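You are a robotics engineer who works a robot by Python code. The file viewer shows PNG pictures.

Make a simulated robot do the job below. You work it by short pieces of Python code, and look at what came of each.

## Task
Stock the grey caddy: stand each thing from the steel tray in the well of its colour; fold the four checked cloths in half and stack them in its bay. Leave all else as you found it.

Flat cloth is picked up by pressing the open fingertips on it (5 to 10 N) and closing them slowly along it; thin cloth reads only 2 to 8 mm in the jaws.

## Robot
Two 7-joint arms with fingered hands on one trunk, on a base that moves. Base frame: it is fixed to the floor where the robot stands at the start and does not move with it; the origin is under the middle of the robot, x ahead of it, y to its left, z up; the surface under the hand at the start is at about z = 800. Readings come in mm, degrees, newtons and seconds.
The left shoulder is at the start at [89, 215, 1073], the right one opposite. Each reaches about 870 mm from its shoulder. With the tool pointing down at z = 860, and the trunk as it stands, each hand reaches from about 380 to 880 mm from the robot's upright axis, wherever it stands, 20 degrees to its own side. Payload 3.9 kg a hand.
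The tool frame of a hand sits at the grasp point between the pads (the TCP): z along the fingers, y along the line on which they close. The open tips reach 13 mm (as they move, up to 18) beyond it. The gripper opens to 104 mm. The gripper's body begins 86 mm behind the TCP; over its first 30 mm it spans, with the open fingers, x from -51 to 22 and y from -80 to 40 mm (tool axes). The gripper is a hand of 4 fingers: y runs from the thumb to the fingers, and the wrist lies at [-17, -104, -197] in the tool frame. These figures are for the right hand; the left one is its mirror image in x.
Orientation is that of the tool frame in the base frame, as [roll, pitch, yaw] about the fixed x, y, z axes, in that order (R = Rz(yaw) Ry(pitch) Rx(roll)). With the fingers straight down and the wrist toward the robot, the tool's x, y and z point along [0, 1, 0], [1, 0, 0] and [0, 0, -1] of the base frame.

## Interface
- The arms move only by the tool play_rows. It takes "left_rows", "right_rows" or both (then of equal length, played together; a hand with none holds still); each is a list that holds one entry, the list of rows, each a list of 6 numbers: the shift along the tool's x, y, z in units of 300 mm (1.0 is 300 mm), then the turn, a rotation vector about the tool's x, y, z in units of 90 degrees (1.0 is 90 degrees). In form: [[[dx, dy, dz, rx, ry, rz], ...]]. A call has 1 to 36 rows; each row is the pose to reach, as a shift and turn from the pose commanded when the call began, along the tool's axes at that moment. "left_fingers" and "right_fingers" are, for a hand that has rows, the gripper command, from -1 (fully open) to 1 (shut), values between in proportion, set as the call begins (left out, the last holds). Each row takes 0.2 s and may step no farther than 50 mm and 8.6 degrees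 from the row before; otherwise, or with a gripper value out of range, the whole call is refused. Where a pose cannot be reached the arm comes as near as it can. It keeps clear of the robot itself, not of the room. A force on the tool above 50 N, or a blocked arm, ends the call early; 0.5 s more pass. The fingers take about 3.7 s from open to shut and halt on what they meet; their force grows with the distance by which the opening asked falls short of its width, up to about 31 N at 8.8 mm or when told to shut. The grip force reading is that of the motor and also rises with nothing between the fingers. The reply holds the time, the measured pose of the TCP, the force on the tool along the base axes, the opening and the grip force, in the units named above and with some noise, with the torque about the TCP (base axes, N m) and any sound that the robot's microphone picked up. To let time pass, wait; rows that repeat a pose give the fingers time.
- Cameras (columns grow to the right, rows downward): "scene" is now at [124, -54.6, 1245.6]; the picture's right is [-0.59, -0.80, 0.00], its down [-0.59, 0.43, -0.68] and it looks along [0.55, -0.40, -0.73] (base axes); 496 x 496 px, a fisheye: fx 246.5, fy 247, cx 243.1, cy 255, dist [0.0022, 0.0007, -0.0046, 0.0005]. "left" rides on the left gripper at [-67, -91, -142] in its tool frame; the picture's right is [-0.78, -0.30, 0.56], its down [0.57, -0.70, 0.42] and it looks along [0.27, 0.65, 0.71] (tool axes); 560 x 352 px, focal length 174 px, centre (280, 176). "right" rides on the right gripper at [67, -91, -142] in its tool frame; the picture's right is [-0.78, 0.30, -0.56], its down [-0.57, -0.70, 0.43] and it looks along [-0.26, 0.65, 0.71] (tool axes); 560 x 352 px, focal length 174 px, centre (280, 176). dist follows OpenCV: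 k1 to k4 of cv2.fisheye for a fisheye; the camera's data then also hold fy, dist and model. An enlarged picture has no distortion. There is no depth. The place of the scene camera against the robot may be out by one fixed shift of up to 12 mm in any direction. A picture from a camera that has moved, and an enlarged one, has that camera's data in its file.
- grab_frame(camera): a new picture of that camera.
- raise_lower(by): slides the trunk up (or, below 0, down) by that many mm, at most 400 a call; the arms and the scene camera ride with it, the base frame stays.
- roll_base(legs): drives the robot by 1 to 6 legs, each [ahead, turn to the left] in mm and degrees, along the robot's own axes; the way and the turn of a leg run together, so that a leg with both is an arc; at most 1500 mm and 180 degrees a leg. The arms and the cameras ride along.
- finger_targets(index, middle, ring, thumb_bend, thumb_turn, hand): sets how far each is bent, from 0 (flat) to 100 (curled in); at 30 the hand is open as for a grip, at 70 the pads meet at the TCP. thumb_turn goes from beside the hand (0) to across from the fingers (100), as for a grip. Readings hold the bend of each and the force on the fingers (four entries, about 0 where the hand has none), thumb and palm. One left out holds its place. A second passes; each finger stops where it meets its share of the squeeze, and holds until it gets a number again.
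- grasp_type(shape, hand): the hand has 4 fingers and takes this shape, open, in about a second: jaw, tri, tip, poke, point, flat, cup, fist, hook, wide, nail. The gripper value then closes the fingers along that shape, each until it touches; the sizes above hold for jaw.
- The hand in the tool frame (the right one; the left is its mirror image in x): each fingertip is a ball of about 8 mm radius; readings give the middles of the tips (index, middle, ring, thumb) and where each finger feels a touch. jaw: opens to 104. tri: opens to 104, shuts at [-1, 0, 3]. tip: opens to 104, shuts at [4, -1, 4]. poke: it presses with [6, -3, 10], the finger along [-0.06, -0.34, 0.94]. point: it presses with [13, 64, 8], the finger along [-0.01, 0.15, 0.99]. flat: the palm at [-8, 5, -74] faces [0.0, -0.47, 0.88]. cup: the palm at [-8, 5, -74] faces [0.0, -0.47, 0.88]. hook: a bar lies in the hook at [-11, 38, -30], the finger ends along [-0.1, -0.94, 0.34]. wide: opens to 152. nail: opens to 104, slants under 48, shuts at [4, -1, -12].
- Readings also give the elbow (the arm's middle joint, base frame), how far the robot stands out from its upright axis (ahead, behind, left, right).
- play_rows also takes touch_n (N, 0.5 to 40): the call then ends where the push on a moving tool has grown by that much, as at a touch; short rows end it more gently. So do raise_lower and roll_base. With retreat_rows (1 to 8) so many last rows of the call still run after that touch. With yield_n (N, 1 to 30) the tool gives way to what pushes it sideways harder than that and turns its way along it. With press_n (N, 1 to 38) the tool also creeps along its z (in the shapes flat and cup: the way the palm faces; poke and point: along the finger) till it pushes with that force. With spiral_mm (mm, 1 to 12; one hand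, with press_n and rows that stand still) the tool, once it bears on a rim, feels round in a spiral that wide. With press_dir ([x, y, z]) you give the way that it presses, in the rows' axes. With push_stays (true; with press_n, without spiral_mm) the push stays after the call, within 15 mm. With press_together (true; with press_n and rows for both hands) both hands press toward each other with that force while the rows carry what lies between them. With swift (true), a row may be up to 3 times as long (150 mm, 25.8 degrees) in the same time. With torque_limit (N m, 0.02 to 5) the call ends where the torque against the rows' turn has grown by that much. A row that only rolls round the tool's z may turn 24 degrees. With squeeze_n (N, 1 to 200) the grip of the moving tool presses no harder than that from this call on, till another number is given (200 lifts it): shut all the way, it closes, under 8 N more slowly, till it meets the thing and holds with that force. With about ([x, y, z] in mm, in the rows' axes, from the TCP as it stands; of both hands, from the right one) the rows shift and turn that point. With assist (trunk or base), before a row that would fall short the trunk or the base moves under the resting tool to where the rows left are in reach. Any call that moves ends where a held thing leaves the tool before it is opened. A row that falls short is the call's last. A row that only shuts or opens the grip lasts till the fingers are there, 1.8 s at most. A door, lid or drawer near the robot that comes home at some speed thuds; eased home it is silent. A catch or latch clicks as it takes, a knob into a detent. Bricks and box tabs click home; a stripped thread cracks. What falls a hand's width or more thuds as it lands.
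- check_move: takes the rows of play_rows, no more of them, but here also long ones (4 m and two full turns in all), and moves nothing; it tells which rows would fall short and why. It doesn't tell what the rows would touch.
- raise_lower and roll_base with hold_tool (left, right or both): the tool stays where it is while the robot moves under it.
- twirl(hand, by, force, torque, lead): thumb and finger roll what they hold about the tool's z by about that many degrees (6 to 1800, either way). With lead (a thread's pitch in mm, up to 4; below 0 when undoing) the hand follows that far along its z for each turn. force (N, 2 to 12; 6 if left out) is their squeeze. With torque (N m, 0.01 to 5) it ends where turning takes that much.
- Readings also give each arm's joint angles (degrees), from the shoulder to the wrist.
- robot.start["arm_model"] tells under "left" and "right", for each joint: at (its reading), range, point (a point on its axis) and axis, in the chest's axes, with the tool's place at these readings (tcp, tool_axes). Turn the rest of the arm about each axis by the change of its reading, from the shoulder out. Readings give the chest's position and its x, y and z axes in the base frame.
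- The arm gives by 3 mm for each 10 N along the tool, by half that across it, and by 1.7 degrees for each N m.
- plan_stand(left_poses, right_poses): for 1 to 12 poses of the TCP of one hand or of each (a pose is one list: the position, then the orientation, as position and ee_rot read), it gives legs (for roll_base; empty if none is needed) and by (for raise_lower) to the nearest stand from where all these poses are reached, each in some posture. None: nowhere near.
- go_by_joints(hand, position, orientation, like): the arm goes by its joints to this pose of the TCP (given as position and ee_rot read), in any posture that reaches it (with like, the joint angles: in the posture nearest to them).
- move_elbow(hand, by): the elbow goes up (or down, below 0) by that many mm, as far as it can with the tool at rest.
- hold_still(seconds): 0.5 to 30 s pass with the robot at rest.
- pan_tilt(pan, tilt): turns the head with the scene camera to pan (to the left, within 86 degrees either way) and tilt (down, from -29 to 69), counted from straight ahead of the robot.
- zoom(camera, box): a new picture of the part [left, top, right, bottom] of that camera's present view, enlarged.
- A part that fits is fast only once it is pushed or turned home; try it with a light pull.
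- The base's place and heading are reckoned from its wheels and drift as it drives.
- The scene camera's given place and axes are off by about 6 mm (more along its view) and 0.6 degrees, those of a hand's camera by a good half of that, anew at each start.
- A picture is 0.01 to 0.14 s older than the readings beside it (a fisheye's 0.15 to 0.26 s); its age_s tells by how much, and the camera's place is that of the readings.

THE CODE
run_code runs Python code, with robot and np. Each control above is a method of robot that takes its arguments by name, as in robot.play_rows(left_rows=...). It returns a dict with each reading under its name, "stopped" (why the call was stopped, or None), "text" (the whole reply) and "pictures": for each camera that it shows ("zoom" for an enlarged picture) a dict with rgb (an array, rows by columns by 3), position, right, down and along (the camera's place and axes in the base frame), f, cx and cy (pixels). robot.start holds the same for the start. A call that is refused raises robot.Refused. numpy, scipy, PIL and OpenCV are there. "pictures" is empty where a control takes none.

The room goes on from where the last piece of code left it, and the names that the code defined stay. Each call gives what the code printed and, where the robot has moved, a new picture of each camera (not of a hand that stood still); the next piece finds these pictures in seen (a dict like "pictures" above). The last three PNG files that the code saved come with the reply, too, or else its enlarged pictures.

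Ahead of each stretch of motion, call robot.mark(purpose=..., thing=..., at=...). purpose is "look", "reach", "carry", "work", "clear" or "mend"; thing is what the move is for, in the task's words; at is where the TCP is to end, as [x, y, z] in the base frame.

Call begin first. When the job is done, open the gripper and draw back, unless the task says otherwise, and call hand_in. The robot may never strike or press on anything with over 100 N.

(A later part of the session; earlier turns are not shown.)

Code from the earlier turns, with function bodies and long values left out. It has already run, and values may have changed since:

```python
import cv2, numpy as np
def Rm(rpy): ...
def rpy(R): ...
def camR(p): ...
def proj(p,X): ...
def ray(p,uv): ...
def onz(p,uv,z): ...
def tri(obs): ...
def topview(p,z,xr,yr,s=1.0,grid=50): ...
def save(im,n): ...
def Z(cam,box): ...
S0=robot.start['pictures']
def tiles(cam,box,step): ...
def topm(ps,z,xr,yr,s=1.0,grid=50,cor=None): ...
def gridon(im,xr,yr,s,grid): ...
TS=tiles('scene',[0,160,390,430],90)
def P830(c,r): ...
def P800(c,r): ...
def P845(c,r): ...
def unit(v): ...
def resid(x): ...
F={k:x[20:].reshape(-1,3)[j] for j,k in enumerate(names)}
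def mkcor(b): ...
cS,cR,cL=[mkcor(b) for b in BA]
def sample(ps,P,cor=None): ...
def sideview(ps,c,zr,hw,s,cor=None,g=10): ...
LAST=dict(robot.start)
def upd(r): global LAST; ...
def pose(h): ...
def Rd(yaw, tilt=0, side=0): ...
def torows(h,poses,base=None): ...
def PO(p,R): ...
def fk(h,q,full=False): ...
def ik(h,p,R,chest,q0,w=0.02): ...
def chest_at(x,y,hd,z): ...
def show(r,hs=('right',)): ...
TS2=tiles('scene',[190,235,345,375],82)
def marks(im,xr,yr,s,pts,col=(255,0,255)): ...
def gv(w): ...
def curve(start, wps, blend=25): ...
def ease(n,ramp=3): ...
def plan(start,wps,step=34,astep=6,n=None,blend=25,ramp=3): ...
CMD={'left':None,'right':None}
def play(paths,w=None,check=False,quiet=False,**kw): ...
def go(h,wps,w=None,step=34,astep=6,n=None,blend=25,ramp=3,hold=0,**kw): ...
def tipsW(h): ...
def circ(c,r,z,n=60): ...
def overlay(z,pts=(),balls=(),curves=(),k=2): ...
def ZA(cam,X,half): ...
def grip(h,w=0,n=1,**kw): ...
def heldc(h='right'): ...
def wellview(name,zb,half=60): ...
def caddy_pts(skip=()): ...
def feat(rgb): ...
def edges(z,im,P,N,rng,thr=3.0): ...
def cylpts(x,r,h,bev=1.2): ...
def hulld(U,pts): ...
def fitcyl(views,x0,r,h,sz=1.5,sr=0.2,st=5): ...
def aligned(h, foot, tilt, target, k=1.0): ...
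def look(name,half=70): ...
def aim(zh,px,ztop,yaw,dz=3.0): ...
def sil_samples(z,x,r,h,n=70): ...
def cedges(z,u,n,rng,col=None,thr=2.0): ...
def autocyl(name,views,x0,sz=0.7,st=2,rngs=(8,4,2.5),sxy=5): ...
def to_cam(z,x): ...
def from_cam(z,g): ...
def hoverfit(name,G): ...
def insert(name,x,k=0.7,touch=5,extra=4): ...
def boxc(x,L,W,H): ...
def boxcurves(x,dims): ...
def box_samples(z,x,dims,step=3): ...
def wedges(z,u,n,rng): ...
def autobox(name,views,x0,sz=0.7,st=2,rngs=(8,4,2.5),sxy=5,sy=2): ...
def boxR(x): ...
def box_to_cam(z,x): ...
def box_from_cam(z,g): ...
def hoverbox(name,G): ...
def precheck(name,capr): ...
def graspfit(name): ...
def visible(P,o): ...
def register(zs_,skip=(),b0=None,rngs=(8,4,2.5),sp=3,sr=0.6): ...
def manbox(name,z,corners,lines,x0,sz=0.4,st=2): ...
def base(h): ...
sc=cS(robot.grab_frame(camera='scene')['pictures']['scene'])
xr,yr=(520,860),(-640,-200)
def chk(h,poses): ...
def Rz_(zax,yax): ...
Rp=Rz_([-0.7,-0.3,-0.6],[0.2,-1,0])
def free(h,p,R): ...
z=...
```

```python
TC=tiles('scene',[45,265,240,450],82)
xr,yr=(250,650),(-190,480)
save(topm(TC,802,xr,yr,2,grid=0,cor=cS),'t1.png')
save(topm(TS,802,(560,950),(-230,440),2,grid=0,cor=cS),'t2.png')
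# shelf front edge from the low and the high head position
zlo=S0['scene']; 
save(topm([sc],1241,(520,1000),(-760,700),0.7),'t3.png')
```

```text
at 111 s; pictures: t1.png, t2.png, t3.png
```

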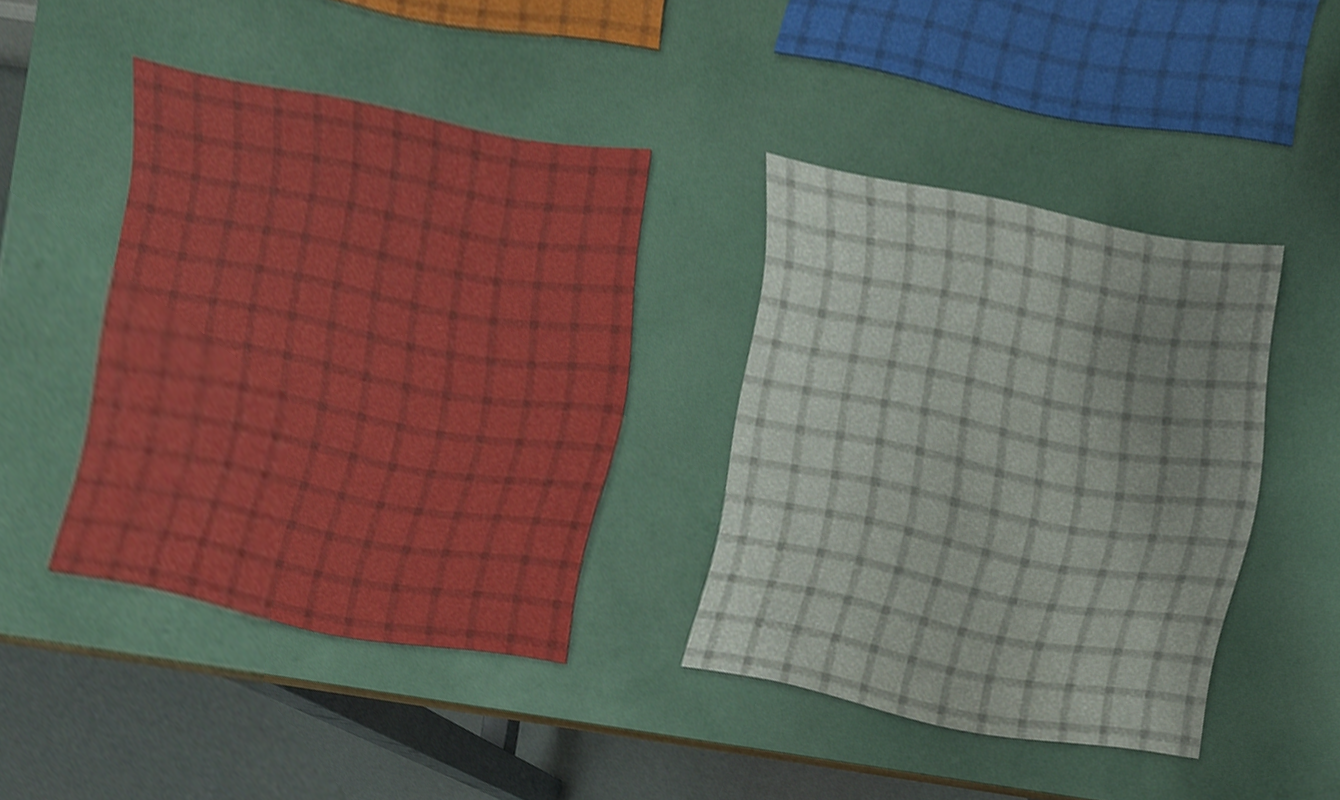

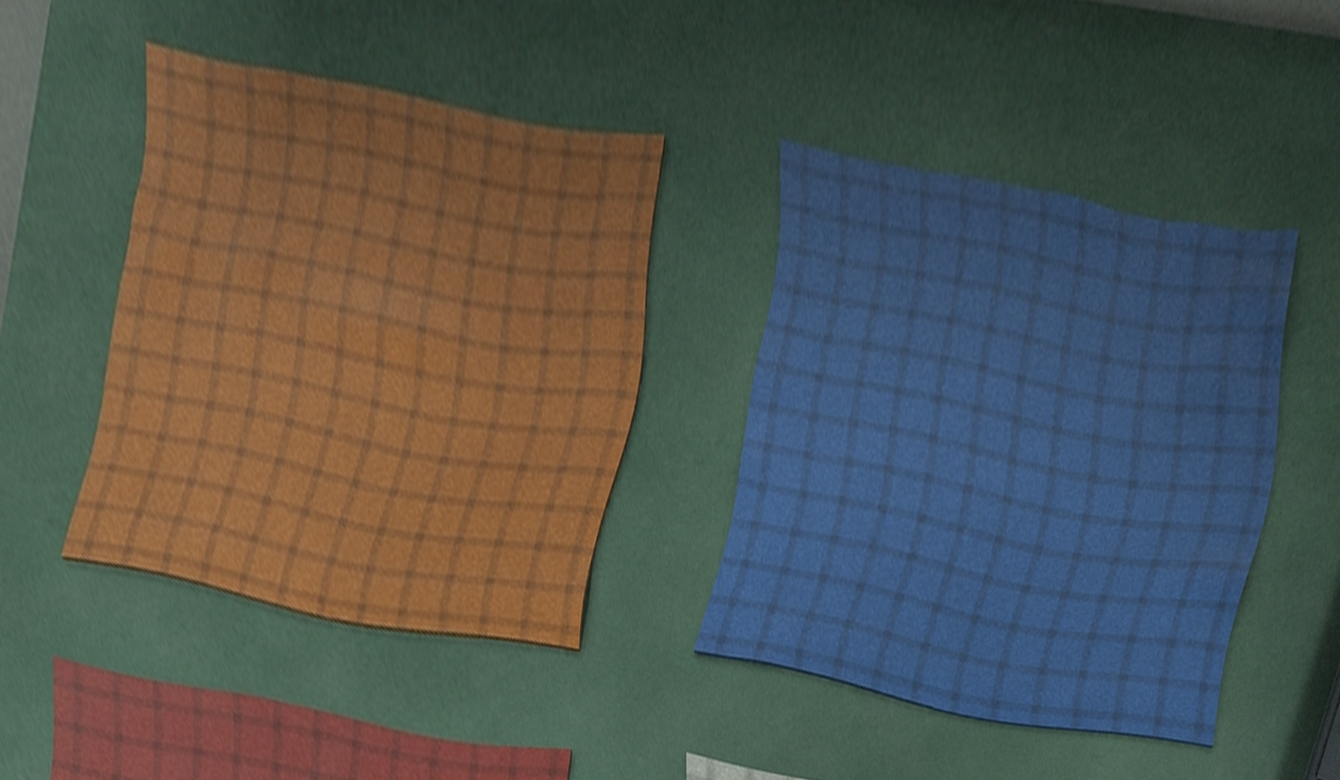

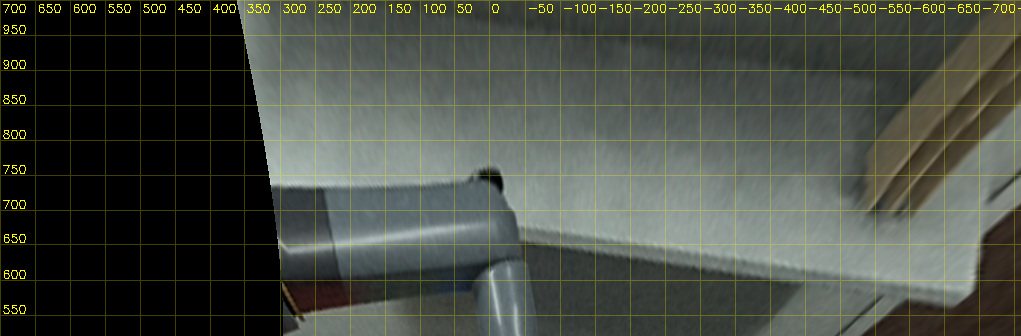

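```python
UB=Rm([0,0,-16.9])[:,0]; VB=Rm([0,0,-16.9])[:,1]; BAY=np.array([686.8,-423.5,0])
PIN={'white':dict(left=np.array([440,85.5,0]),right=np.array([401,-122,0]))}
ctr=lambda c:np.mean([F[c+k] for k in ('FL','FR','NL','NR')],0)*[1,1,0]
for nm,c in (('red','cr'),('blue','cb'),('orange','co')):
    PIN[nm]={h:PIN['white'][h]+ctr(c)-ctr('cw') for h in ('left','right')}
print(PIN)
SG={'left':1,'right':-1}
def bayp(h,u,z,tilt=0,half=105.5): return BAY+u*UB+SG[h]*half*VB+[0,0,z],Rd(-16.9,tilt)
def pinp(nm,h,z,tilt=0): return PIN[nm][h]+[0,0,z],Rd(-10.3,tilt)
def as_if(P,st):
    c,Rc=chest_at(*st); c0=np.array(LAST['chest position']); R0=np.array(LAST['chest axes']).T
    return R0@Rc.T@(P[0]-c)+c0,R0@Rc.T@P[1]
def seq(h,cz=1200,sx=148,sy=-23):
    S0_=(0,0,0,1365); SB=(sx,sy,-28,cz); S2=(sx,sy,-5,cz); S3=(sx,sy,16,cz); S4=(sx,sy,28,1365)
    bay=[(bayp(h,-62,955,10),SB),(bayp(h,-62,920,0),SB),(bayp(h,45,835,-25),SB),(bayp(h,20,900,0),SB)]
    L=[(pinp('white',h,900),S0_),(pinp('white',h,813),S0_),(pinp('white',h,955),S0_)]+bay
    L2=[(pinp('blue',h,813),S2),(pinp('blue',h,955,10),S2),(pinp('orange',h,813),S3),(pinp('orange',h,955,10),S3),(pinp('red',h,813),S4),(pinp('red',h,955),S4)]
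    return L,L2
for h in ('left','right'):
    L,L2=seq(h)
    print(h,chk(h,[as_if(P,st) for P,st in L+L2]))
    q=np.array([-10,10,-5,100,0,-55,15.])
    for P,st in L+L2:
        q,e,er=ik(h,P[0],P[1],chest_at(*st),np.array([0,15,-5,90,0,-55,15.])); c,Rc=chest_at(*st); pts=fk(h,q,True)[2]@Rc.T+c
        print('   ',np.round(P[0]),np.round(q),round(e,1),'elbow',np.round(pts[3]),'wrist',np.round(pts[5]))
```

```text
{'white': {'left': array([440. ,  85.5,   0. ]), 'right': array([ 401, -122,    0])}, 'red': {'left': array([487.95, 401.77,   0.  ]), 'right': array([448.95, 194.27,   0.  ])}, 'blue': {'left': array([746.58,  38.79,   0.  ]), 'right': array([ 707.58, -168.71,    0.  ])}, 'orange': {'left': array([794.84, 355.4 ,   0.  ]), 'right': array([755.84, 147.9 ,   0.  ])}}
left left hand would fall short: row 10, 11, 12, 13 (row 10: joint 7 at its end (1 is at the shoulder); short by 50.0 mm and 6.0 degrees; another posture of the arm reaches the last pose; with assist the robot looks for a place from which the rows are in reach)
    [440.  86. 900.] [-16.   5. -33. 111. -16. -60.  20.] 0.0 elbow [  12.  229. 1080.] wrist [ 340.  121. 1096.]
    [440.  86. 813.] [-16.   1. -30.  95. -19. -45.  21.] 0.0 elbow [  14.  211. 1080.] wrist [ 340.  121. 1009.]
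    [440.  86. 955.] [-14.   6. -34. 120. -15. -70.  20.] 0.0 elbow [  22.  235. 1078.] wrist [ 340.  121. 1151.]
    [ 658. -305.  955.] [ 22. -15. -30.  96. -35. -87.  42.] 0.0 elbow [374.  -0. 951.] wrist [ 532. -249. 1130.]
    [ 658. -305.  920.] [ 25. -15. -26.  91. -28. -91.  41.] 0.0 elbow [384.  -9. 958.] wrist [ 563. -258. 1116.]
    [ 761. -336.  835.] [ 67.  -6. -18.  24.  16. -76.  41.] 0.1 elbow [ 507.  -74. 1104.] wrist [ 754. -316. 1057.]
    [ 737. -328.  900.] [ 38. -11. -19.  73. -19. -82.  43.] 0.0 elbow [440. -23. 988.] wrist [ 641. -282. 1096.]
    [747.  39. 813.] [ 12.   2. -19.  97.  -6. -72.  19.] 0.0 elbow [328. 179. 923.] wrist [ 647.   74. 1009.]
    [747.  39. 955.] [ 17.   3. -19. 114.  -7. -83.  19.] 0.0 elbow [350. 182. 931.] wrist [ 615.   80. 1130.]
    [795. 355. 813.] [ 40.  13.  -9.  61.  29. -61. -15.] 0.0 elbow [ 356.  302. 1003.] wrist [ 695.  390. 1009.]
    [795. 355. 955.] [ 38.  17.  -6.  83.  31. -71.  -9.] 0.0 elbow [ 344.  325. 1004.] wrist [ 663.  396. 1130.]
    [488. 402. 813.] [ -2.  23. -19.  92.  38. -49. -27.] 0.0 elbow [  73.  309. 1095.] wrist [ 388.  437. 1010.]
    [488. 402. 955.] [ -3.  26. -12. 115.  37. -70. -18.] 0.0 elbow [  61.  320. 1101.] wrist [ 388.  437. 1152.]
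right right hand would fall short: row 6, 8, 9, 10, 11, 12, 13 (row 6: the arm is stretched; short by 6.0 mm and 1.0 degrees; another posture of the arm reaches the last pose; with assist the robot looks for a place from which the rows are in reach)
    [ 401 -122  900] [-27.   1. -33. 114. -34. -61.  38.] 0.0 elbow [ -39. -204. 1095.] wrist [ 295. -120. 1097.]
    [ 401 -122  813] [-26.  -4. -28.  97. -38. -46.  43.] 0.0 elbow [ -32. -185. 1094.] wrist [ 295. -120. 1010.]
    [ 401 -122  955] [-25.   2. -36. 123. -32. -71.  36.] 0.0 elbow [ -32. -211. 1092.] wrist [ 295. -120. 1152.]
    [ 597. -506.  955.] [ 19.  17.  -7. 112.  16. -79.   8.] 0.0 elbow [ 184. -376.  947.] wrist [ 461. -483. 1130.]
    [ 597. -506.  920.] [ 23.  15.  -7. 104.  16. -85.   7.] 0.0 elbow [ 206. -376.  954.] wrist [ 492. -492. 1117.]
    [ 699. -538.  835.] [ 74.  18. -72.  21.  84. -63.   5.] 2.9 elbow [ 374. -389. 1141.] wrist [ 678. -547. 1058.]
    [ 675. -530.  900.] [ 36.  13.  -8.  81.  16. -76.   6.] 0.0 elbow [ 266. -383.  989.] wrist [ 570. -516. 1097.]
    [ 708. -169.  813.] [  9.  -4. -22.  98. -19. -75.  30.] 0.0 elbow [ 273. -224.  920.] wrist [ 602. -167. 1010.]
    [ 708. -169.  955.] [ 14.  -4. -24. 114. -22. -86.  27.] 0.0 elbow [ 297. -223.  927.] wrist [ 570. -161. 1130.]
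    [756. 148. 813.] [ 30. -14. -23.  66. -31. -79.  64.] 0.0 elbow [399. -83. 969.] wrist [ 650.  150. 1010.]
    [756. 148. 955.] [ 34. -15. -25.  80. -38. -91.  57.] 0.0 elbow [407. -71. 980.] wrist [ 618.  156. 1130.]
    [449. 194. 813.] [-10. -13. -52.  71. -54. -78. 100.] 0.0 elbow [ 248. -124. 1089.] wrist [ 343.  196. 1010.]
    [449. 194. 955.] [-13. -14. -57.  94. -55. -95.  83.] 0.0 elbow [ 232. -123. 1094.] wrist [ 343.  196. 1152.]
at 111 s; pictures: scene
```

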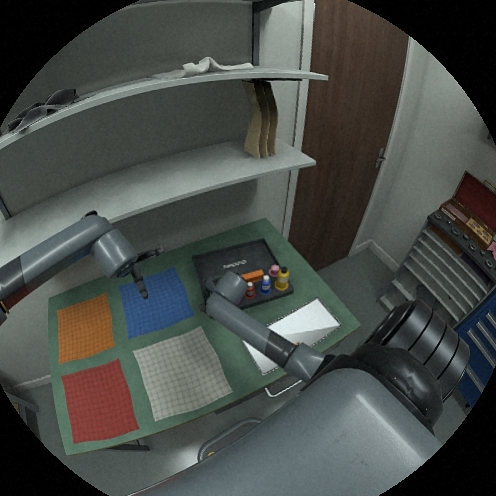

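```python
NT=unit([0.989,-0.151,0])
c0=np.array(LAST['chest position']); q0=np.array(LAST['left_joint angles'])
Ph=pinp('white','left',890); q1,e,_=ik('left',Ph[0],Ph[1],(c0,np.eye(3)),np.array([-16,8,-30,110,-16,-58,20.])); print(q1,e)
for t in np.linspace(0,1,11):
    p,R,pts=fk('left',q0+(q1-q0)*t,True); tip=p+c0+R@[0,70,5]
    print(round(t,1),'tcp',np.round(p+c0),'n',round((p+c0)@NT),round(tip@NT),'wrist',np.round(pts[5]+c0),'elbow',np.round(pts[3]+c0))
```

```text
[-15.78   5.09 -33.07 109.47 -16.11 -58.76  21.2 ] 0.0003016397381290314
0.0 tcp [ 604.  -44. 1078.] n 604 673 wrist [ 500.  -26. 1274.] elbow [ 376.  274. 1384.]
0.1 tcp [ 512. -144. 1052.] n 528 592 wrist [ 463.  -42. 1244.] elbow [ 370.  276. 1330.]
0.2 tcp [ 442. -223. 1084.] n 471 522 wrist [ 432.  -52. 1227.] elbow [ 356.  278. 1278.]
0.3 tcp [ 416. -267. 1149.] n 452 484 wrist [ 409.  -55. 1218.] elbow [ 332.  279. 1229.]
0.4 tcp [ 438. -269. 1212.] n 473 486 wrist [ 394.  -50. 1213.] elbow [ 300.  278. 1185.]
0.5 tcp [ 491. -231. 1243.] n 520 521 wrist [ 388.  -37. 1207.] elbow [ 261.  276. 1147.]
0.6 tcp [ 549. -165. 1225.] n 567 569 wrist [ 386.  -16. 1196.] elbow [ 217.  272. 1116.]
0.7 tcp [ 583.  -87. 1161.] n 589 608 wrist [ 384.   12. 1178.] elbow [ 168.  265. 1094.]
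0.8 tcp [ 577.  -12. 1069.] n 572 614 wrist [ 378.   45. 1153.] elbow [ 116.  257. 1080.]
0.9 tcp [526.  48. 971.] n 513 575 wrist [ 365.   82. 1121.] elbow [  64.  245. 1076.]
1.0 tcp [440.  86. 890.] n 422 492 wrist [ 340.  121. 1086.] elbow [  12.  231. 1080.]
at 111 s; pictures: none, as the robot has not moved
```

```python
DONE=['wk','wy','wo','wr','wb','wp','ww','wg']
robot.mark(purpose='clear',thing='green tin',at=[555,-238,900])
r=grip('right',58,quiet=True)
p,R=base('right')
OFF={'right':np.array([1.8,3.0,0]),'left':np.zeros(3)}
robot.mark(purpose='reach',thing='white cloth',at=[403,-119,815])
P=pinp('white','right',845)
r=go('right',[(p+[0,3,52],R,18),([500,-170,900],Rd(-9),50),(P[0]+OFF['right']+[0,0,25],P[1],15),(P[0]+OFF['right'],P[1])])
def body(h,q,c):
    p,R,pts=fk(h,q,True); pts=pts+c; p=p+c; s=1 if h=='right' else -1
    out=[(pts[3]+(pts[5]-pts[3])*t,50) for t in np.linspace(0,1,8)]
    out+=[(p+R@np.array([s*a,b,cc]),rr) for a,b,cc,rr in [(-15,-70,-150,48),(-15,-30,-100,45),(-15,20,-70,35),(-10,55,-10,30),(0,-55,-10,18),(67,-91,-142,25)]]
    return out
BR=body('right',np.array(LAST['right_joint angles']),c0)
print([round(min(np.linalg.norm(a-b)-ra-rb for a,ra in body('left',q0+(q1-q0)*t,c0) for b,rb in BR)) for t in np.linspace(0,1,21)])
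```

```text
t 114.7 stopped: None
right pos [404.2, -119.0, 844.5] rot [-179.9, 0.0, 79.7] F [-0.2, -0.3, -0.3] T [0.04, -0.05, 0.02] w 58.8 gf 0.1
   tips [[10.2, 37.0, 4.3], [-10.3, 37.6, 3.8], [-29.9, -6.7, -53.8], [-0.5, -38.6, 2.9]] ff [0.1, 0.1, 0.0, 0.1, 0.1, 0.0] q [-18.9, 13.2, -38.8, 104.6, -31.0, -58.1, 56.3] elbow [-7.0, -268.0, 1088.0]
[180, 125, 90, 86, 87, 78, 80, 89, 96, 101, 105, 104, 104, 105, 104, 80, 61, 46, 37, 34, 36]
at 115 s; pictures: scene, right
```

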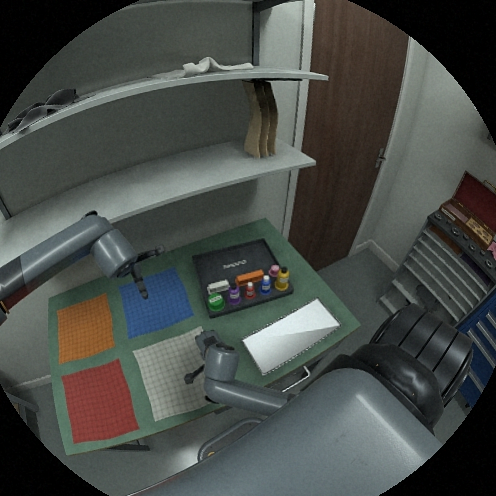

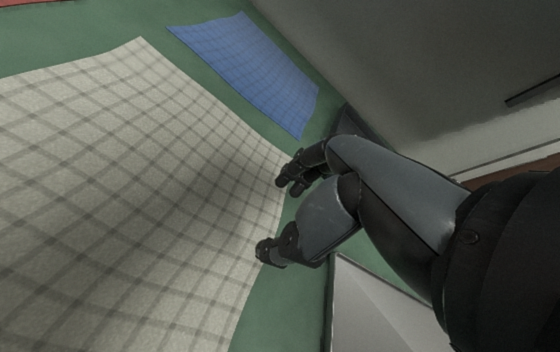

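```python
zc=Z('scene',[188,232,300,325]); save(overlay(zc),'t1.png')
robot.mark(purpose='reach',thing='white cloth',at=[440,86,815])
r=upd(robot.grasp_type(shape='tri',hand='left'))
Ph=pinp('white','left',885)
r=upd(robot.go_by_joints(hand='left',position=[float(v) for v in Ph[0]+[0,4,0]],orientation=[float(v) for v in rpy(Ph[1])],like=[float(v) for v in q1])); CMD['left']=None; show(r,('left','right')); print(r['chest position'])
```

```text
t 119.3 stopped: None
left pos [439.7, 89.6, 884.6] rot [-179.9, -0.1, 79.7] F [-0.1, 0.4, -0.1] T [-0.06, -0.03, -0.03] w 103.6 gf 0.2
   tips [[-11.6, 58.9, 3.0], [11.0, 60.7, 3.8], [30.0, -7.0, -54.0], [0.1, -60.0, 1.0]] ff [0.0, 0.1, 0.1, 0.0, 0.0, 0.1] q [-16.0, 5.3, -32.6, 109.0, -15.8, -58.0, 20.9] elbow [10.9, 232.0, 1081.1]
right pos [404.3, -119.0, 844.8] rot [-179.9, 0.0, 79.7] F [-0.1, -0.4, -0.1] T [0.06, -0.02, 0.03] w 58.8 gf 0.1
   tips [[10.2, 37.0, 4.3], [-10.3, 37.6, 3.8], [-29.9, -6.7, -53.8], [-0.5, -38.6, 2.9]] ff [0.0, 0.0, 0.0, 0.1, 0.0, 0.0] q [-18.9, 13.2, -38.7, 104.6, -31.0, -58.1, 56.2] elbow [-7.0, -268.0, 1088.0]
[0.2, -0.1, 1365.4]
at 119 s; pictures: scene, left, t1.png
```

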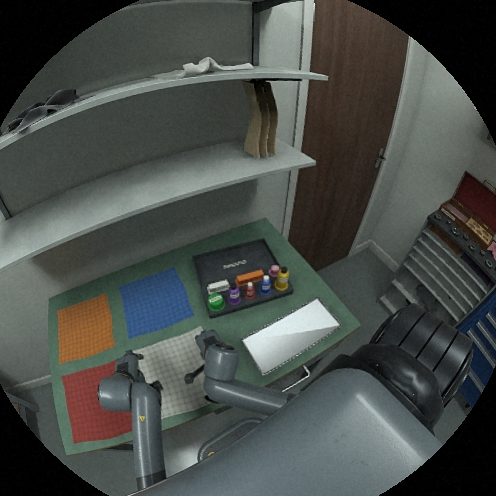

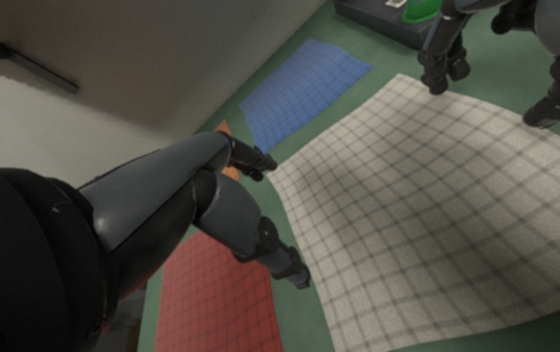

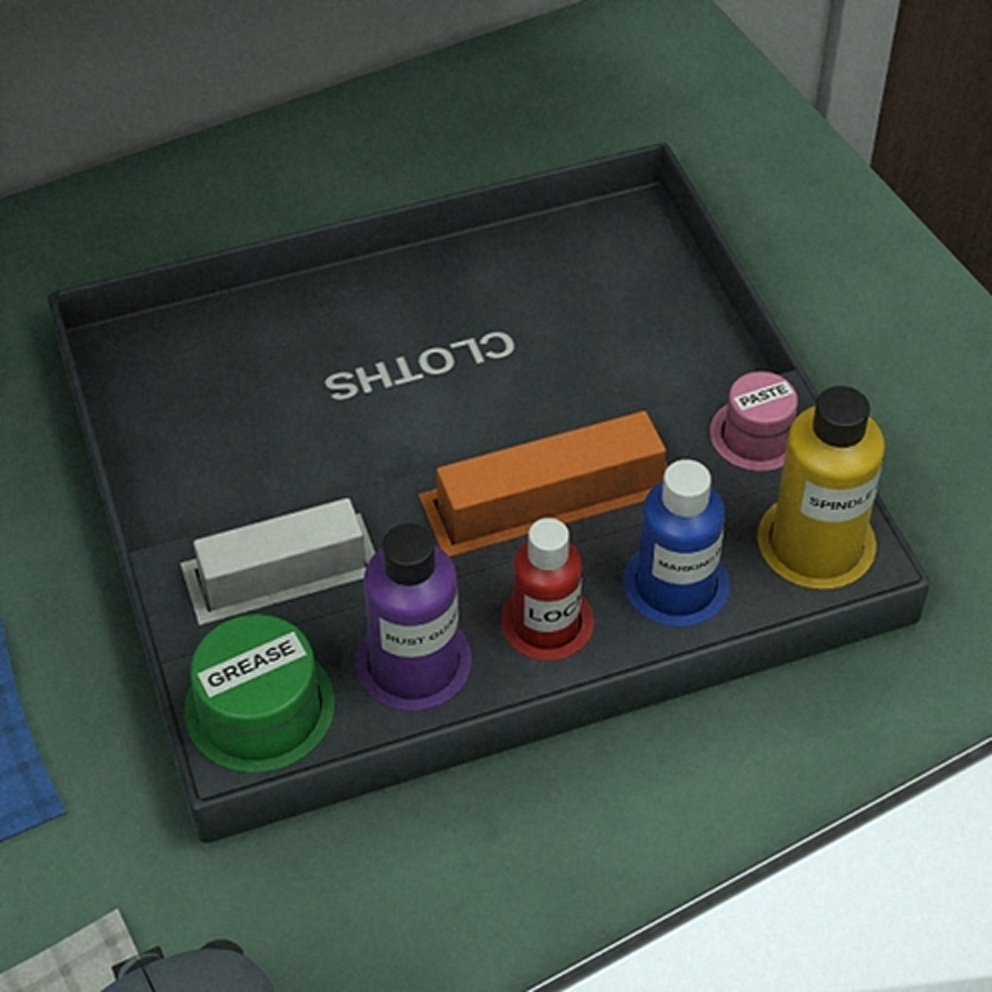

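```python
def go2(W,w=None,step=34,astep=6,n=None,blend=25,ramp=3,hold=0,**kw):
    if n is None: n=max(len(plan(base(h),W[h],step,astep,None,blend,ramp)) for h in W)
    ps={h:plan(base(h),W[h],step,astep,n,blend,ramp) for h in W}
    ps={h:v+[v[-1]]*hold for h,v in ps.items()}
    return play(ps,w,**kw)
HS=('left','right')
r=go2({h:[(pinp('white',h,823)[0]+OFF[h],pinp('white',h,823)[1])] for h in HS},w=52,n=8)
def handtop(h,z=802,half=70,s=5,cor=None):
    p,R=pose(h); zh=ZA(h,[p[0],p[1],z],130)
    xr,yr=(p[0]-half,p[0]+half),(p[1]-half,p[1]+half)
    im=topm([zh],z,xr,yr,s,grid=0,cor=cor); T=tipsW(h)
    marks(im,xr,yr,s,[T[0],T[1],T[3]],(0,255,255)); marks(im,xr,yr,s,[p]); return im
save(np.hstack([handtop('left'),handtop('right')]),'t1.png')
zs=cS(Z('scene',[110,315,240,445])); save(overlay(zs,[PIN['white'][h]+[0,0,802] for h in HS],tipsW('left')+tipsW('right')),'t2.png')
zl=ZA('left',np.r_[pose('right')[0][:2],820],60); zr=ZA('right',np.r_[pose('left')[0][:2],820],60)
save(np.vstack([overlay(zl,[],tipsW('right')),overlay(zr,[],tipsW('left'))]),'t3.png')
```

```text
t 121.3 stopped: None
left pos [440.4, 85.4, 823.4] rot [-179.9, -0.2, 79.6] F [0.1, 0.3, 0.0] T [-0.04, 0.01, -0.02] w 51.2 gf 0.1
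   tips [[-10.1, 34.2, 3.5], [11.7, 33.4, 3.6], [30.0, -7.0, -54.0], [-0.2, -35.3, 3.3]] ff [0.0, 0.0, 0.0, 0.0, 0.0, 0.1] q [-10.6, 13.6, -38.7, 97.6, -16.5, -49.1, 35.5] elbow [36.1, 273.0, 1081.0]
right pos [402.4, -118.4, 823.5] rot [-179.9, 0.0, 79.8] F [-0.2, -0.3, -0.2] T [0.04, -0.04, 0.02] w 50.4 gf 0.0
   tips [[9.8, 33.1, 3.7], [-11.3, 33.5, 4.4], [-29.9, -6.7, -53.8], [0.2, -34.7, 3.4]] ff [0.0, 0.1, 0.1, 0.0, 0.0, 0.0] q [-18.6, 12.9, -38.8, 100.4, -32.4, -54.8, 58.6] elbow [-6.1, -267.0, 1087.9]
at 121 s; pictures: scene, right, left, t1.png, t2.png, t3.png
```

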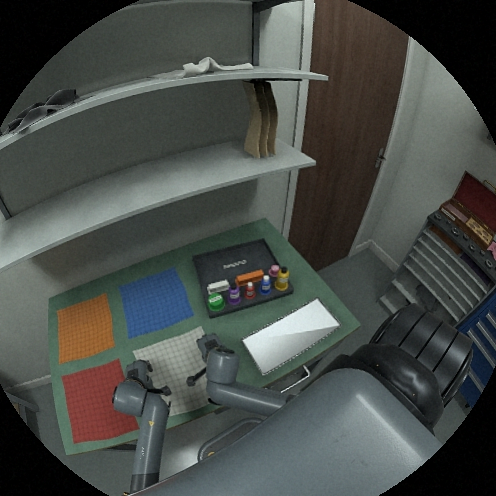

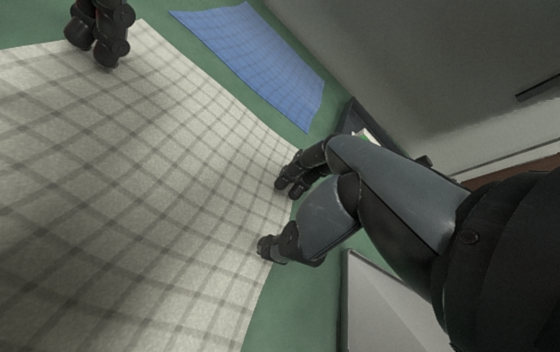

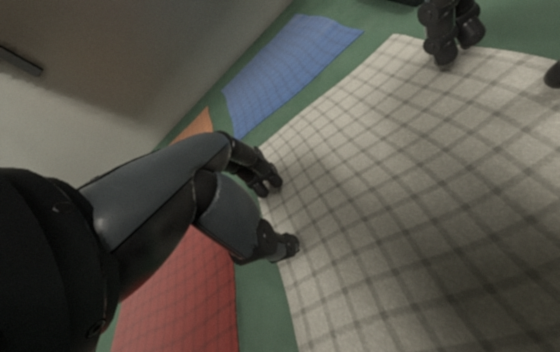

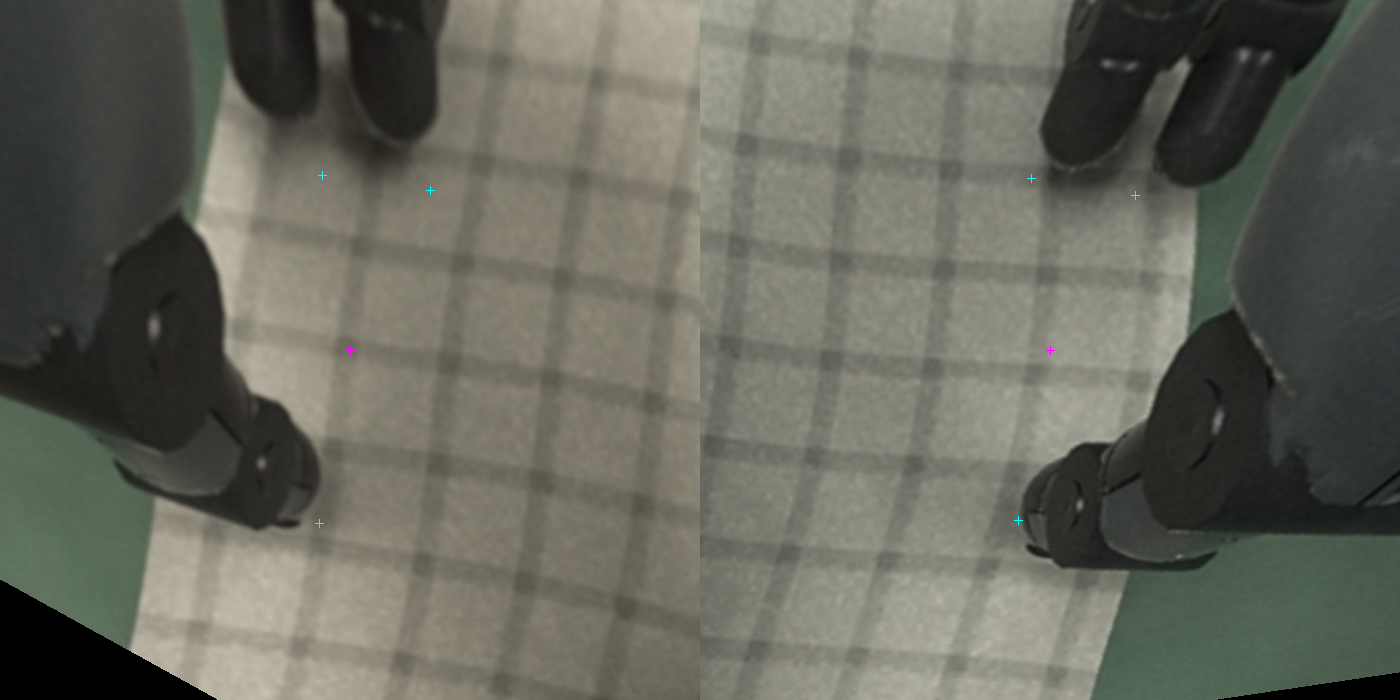

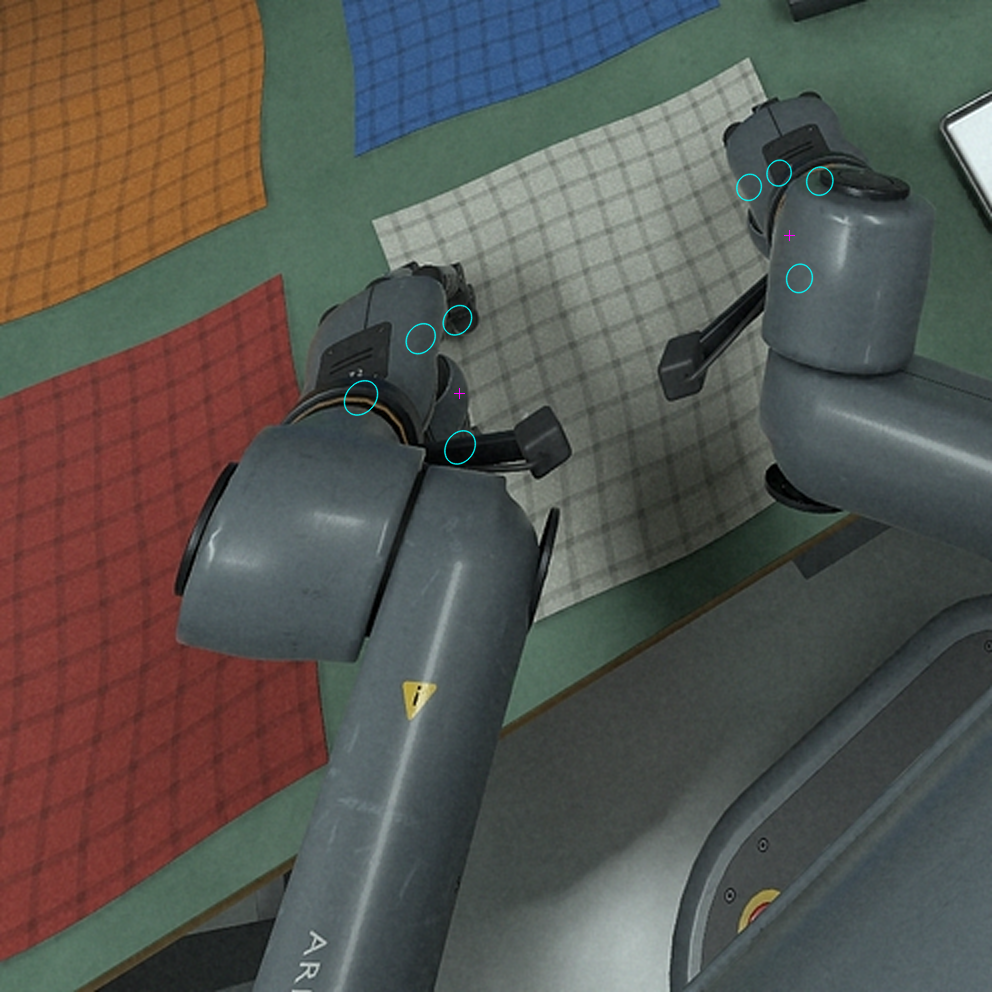

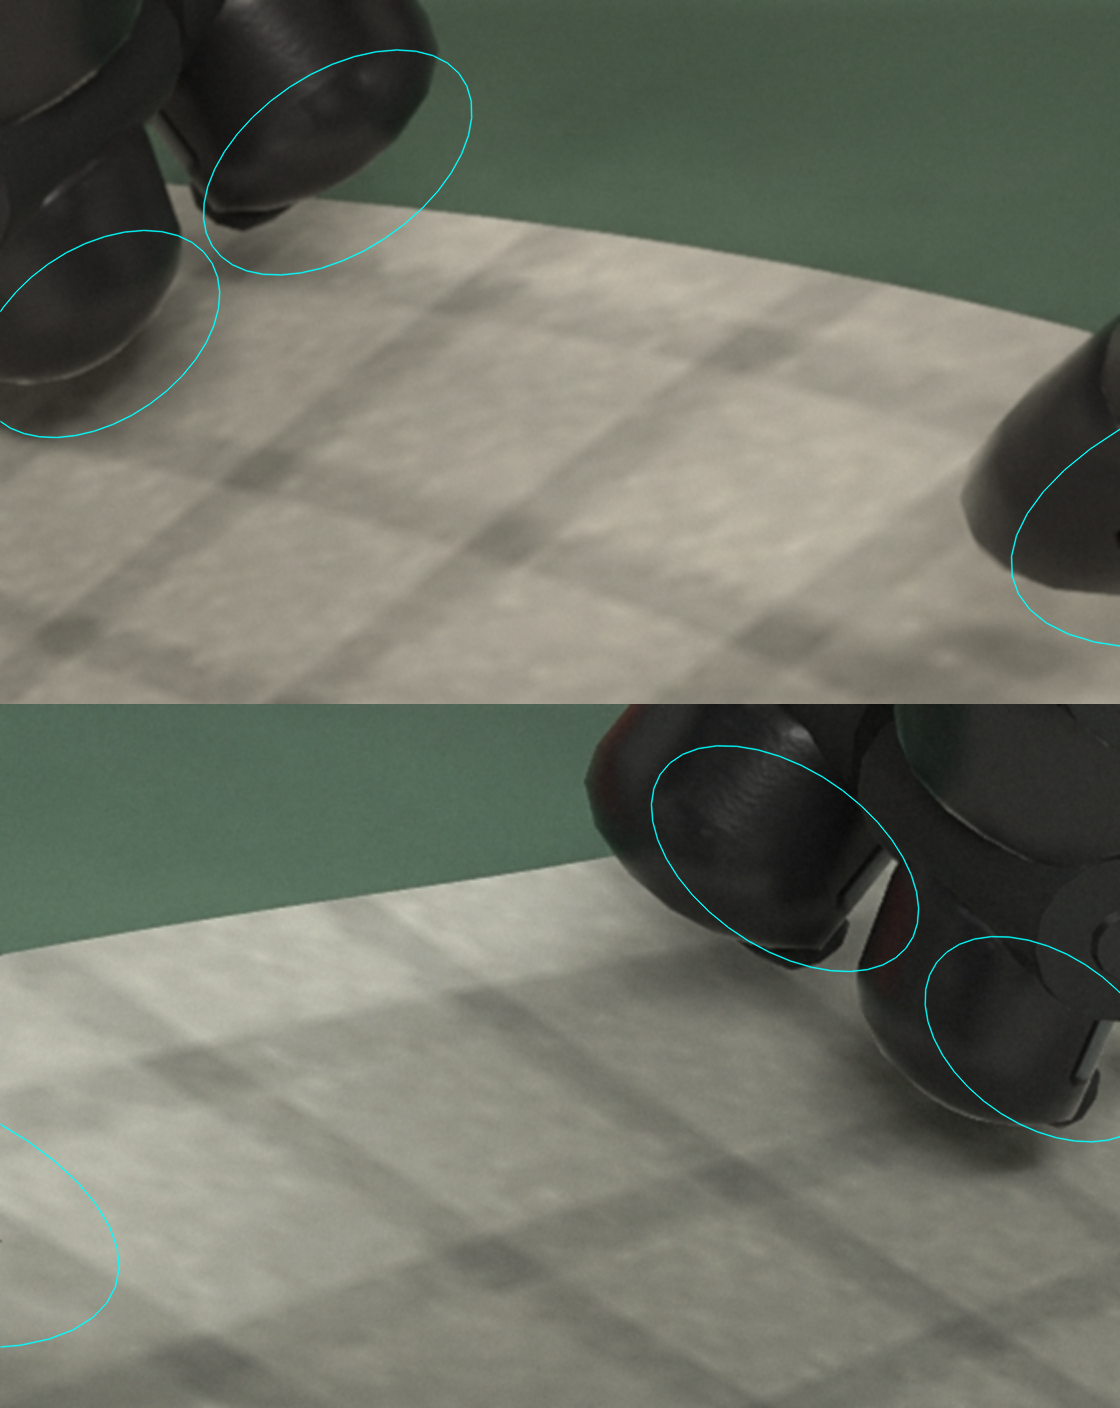

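```python
robot.mark(purpose='work',thing='white cloth',at=[403,-119,813])
r=go2({h:[(base(h)[0]+[1.0 if h=='left' else 0.3,0,-5],base(h)[1])] for h in HS},n=2,hold=3,press_n=7)
print(r['text'][:300])
save(np.hstack([handtop('left',z=803),handtop('right',z=803)]),'t1.png')
zl=ZA('left',np.r_[pose('right')[0][:2],810],75); zr=ZA('right',np.r_[pose('left')[0][:2],810],75)
save(np.vstack([overlay(zl),overlay(zr)]),'t3.png')
```

```text
t 122.8 stopped: None
left pos [441.8, 84.8, 813.7] rot [179.6, 0.2, 79.7] F [-0.2, 1.0, 7.4] T [0.0, -0.04, 0.01] w 52.0 gf 0.0
   tips [[-10.1, 34.2, 3.5], [10.5, 33.7, 4.9], [30.0, -7.0, -54.0], [-0.2, -35.3, 3.3]] ff [0.1, 0.1, 0.0, 0.1, 0.0, 0.1] q [-10.3, 13.1, -38.4, 95.1, -17.0, -46.7, 36.2] elbow [38.0, 269.9, 1081.1]
right pos [403.4, -118.7, 813.2] rot [179.9, -0.1, 79.7] F [-0.8, -1.1, 8.0] T [0.0, 0.04, -0.02] w 51.6 gf 0.1
   tips [[9.8, 33.1, 3.7], [-11.3, 33.5, 4.4], [-29.9, -6.7, -53.8], [0.2, -34.7, 3.4]] ff [0.0, 0.0, 0.0, 0.2, 0.1, 0.0] q [-18.0, 12.5, -38.5, 97.9, -33.0, -53.1, 59.7] elbow [-2.8, -265.0, 1086.9]
time_s: 122.8
left_position: [441.8, 84.8, 813.7]
left_ee_rot: [179.6, 0.2, 79.7]
left_ft_force: [-0.2, 1.0, 7.4]
left_mean force: [-0.19, 1.43, 6.58]
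left_ft_torque: [0.0, -0.04, 0.01]
left_grip_width: 52.0
left_finger_force: 0.0
left_shape: tri
left_bend: [50.0, 51.0, 95.0, 50.0, 100.0]
left_finge
at 123 s; pictures: scene, right, left, t1.png, t3.png
```

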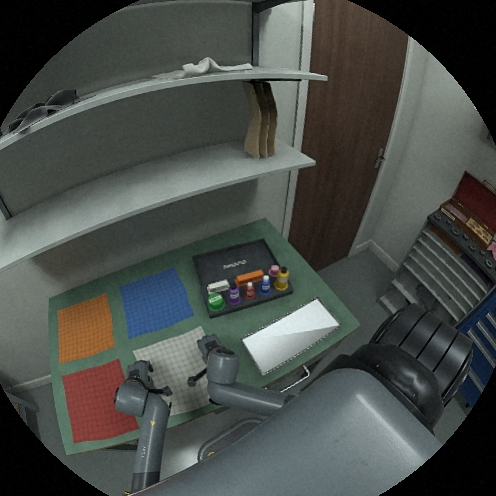

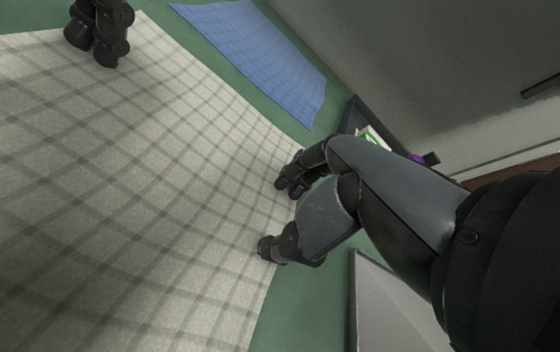

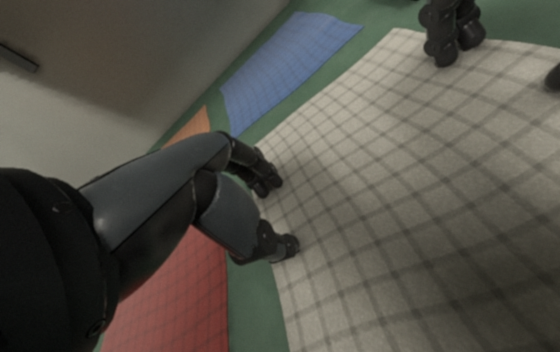

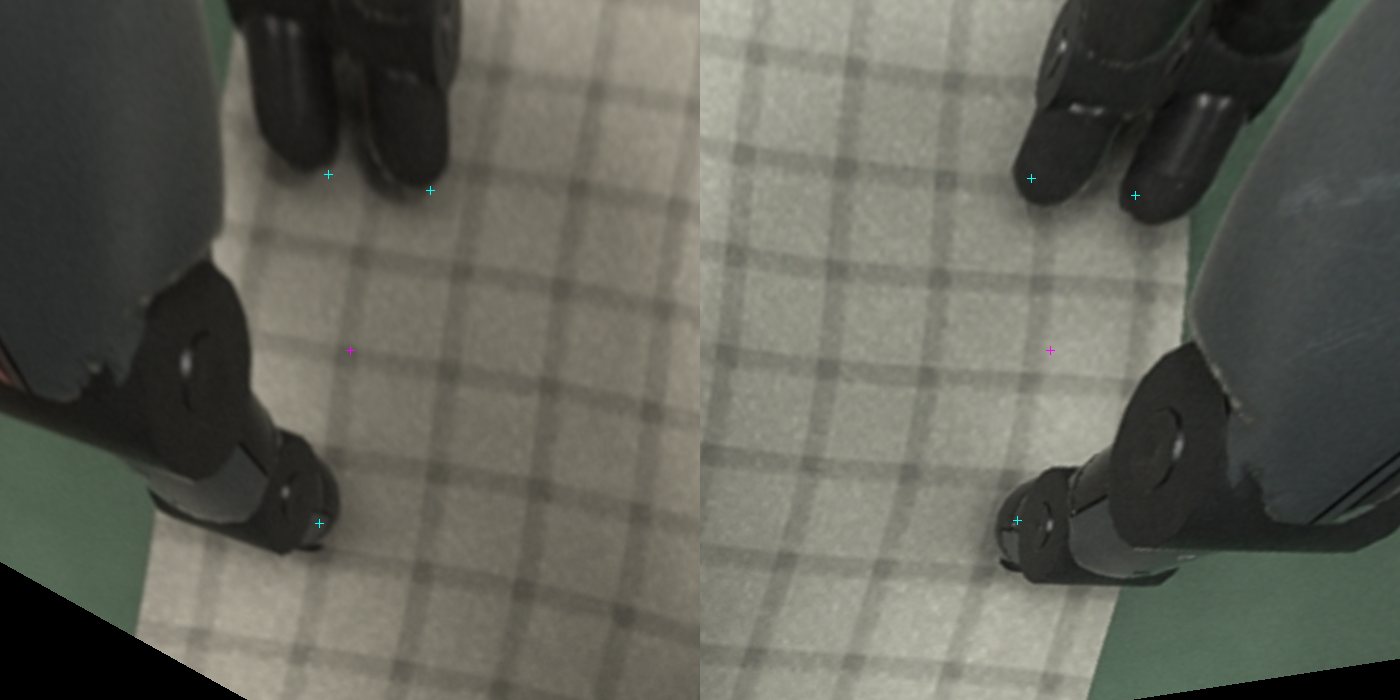

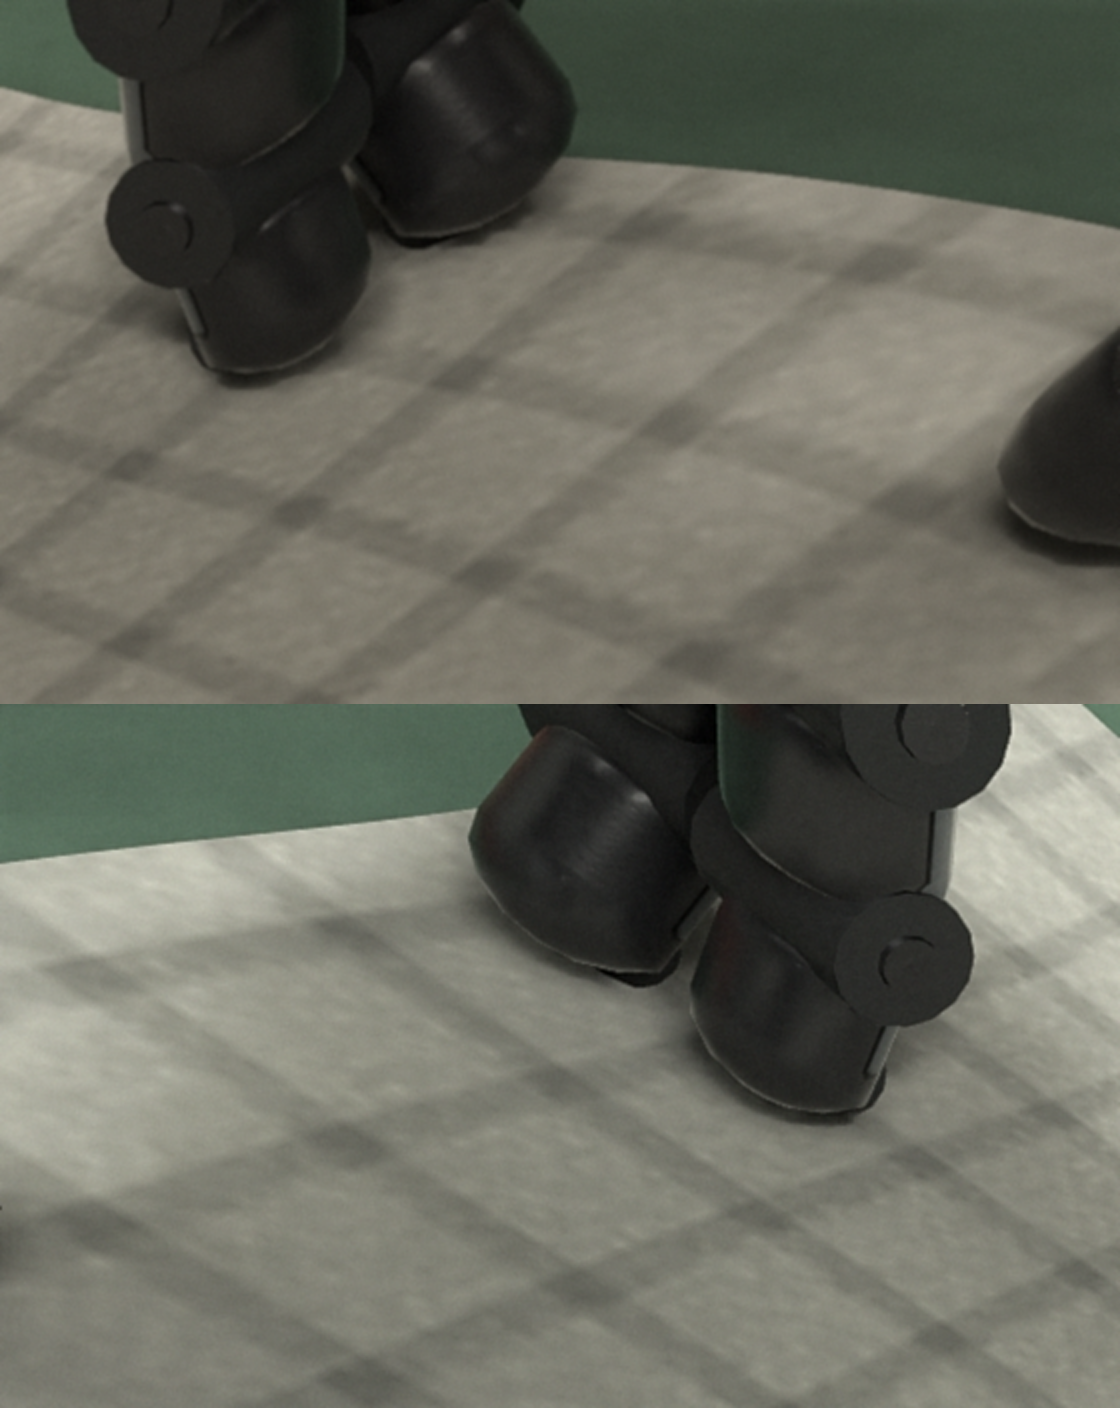

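```python
r=play({h:[base(h)]*11 for h in HS},w=0,press_n=7,squeeze_n=200)
def handpics(name='t1.png',half=200):
    ims=[Z(h,[280-half+(60 if h=='left' else -60),60,280+half+(60 if h=='left' else -60),60+half*2*352/560])['rgb'] for h in HS]
    save(cv2.resize(np.hstack(ims),None,fx=1.3,fy=1.3,interpolation=cv2.INTER_CUBIC),name)
zl=ZA('left',np.r_[pose('right')[0][:2],820],90); zr=ZA('right',np.r_[pose('left')[0][:2],820],90)
save(np.vstack([overlay(zl),overlay(zr)]),'t3.png')
zs=cS(Z('scene',[110,315,240,445])); save(overlay(zs),'t2.png')
```

```text
t 127.7 stopped: None
left pos [441.2, 84.2, 814.6] rot [179.8, 0.4, 79.6] F [-1.6, -0.2, 6.5] T [-0.05, 0.05, -0.04] w 0.0 gf 31.5
   tips [[-7.4, 1.4, 4.3], [11.9, -0.4, 2.5], [30.3, -5.1, -65.0], [0.2, -14.4, 2.2]] ff [0.0, 0.0, 0.0, 0.0, 0.1, 0.1] q [-10.2, 13.1, -38.5, 95.4, -16.5, -47.0, 36.0] elbow [38.0, 269.9, 1081.1]
right pos [402.5, -117.5, 812.9] rot [180.0, -0.2, 79.8] F [-1.5, 1.2, 6.7] T [0.09, 0.06, 0.02] w 0.0 gf 30.8
   tips [[7.0, 0.2, 3.2], [-11.2, -3.4, 2.0], [-30.1, -5.2, -64.1], [-0.1, -13.6, 1.9]] ff [0.1, 0.0, 0.0, 0.1, 0.1, 0.0] q [-18.1, 12.4, -38.5, 97.9, -32.9, -53.0, 59.7] elbow [-2.8, -265.0, 1086.9]
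at 128 s; pictures: scene, right, left, t3.png, t2.png
```

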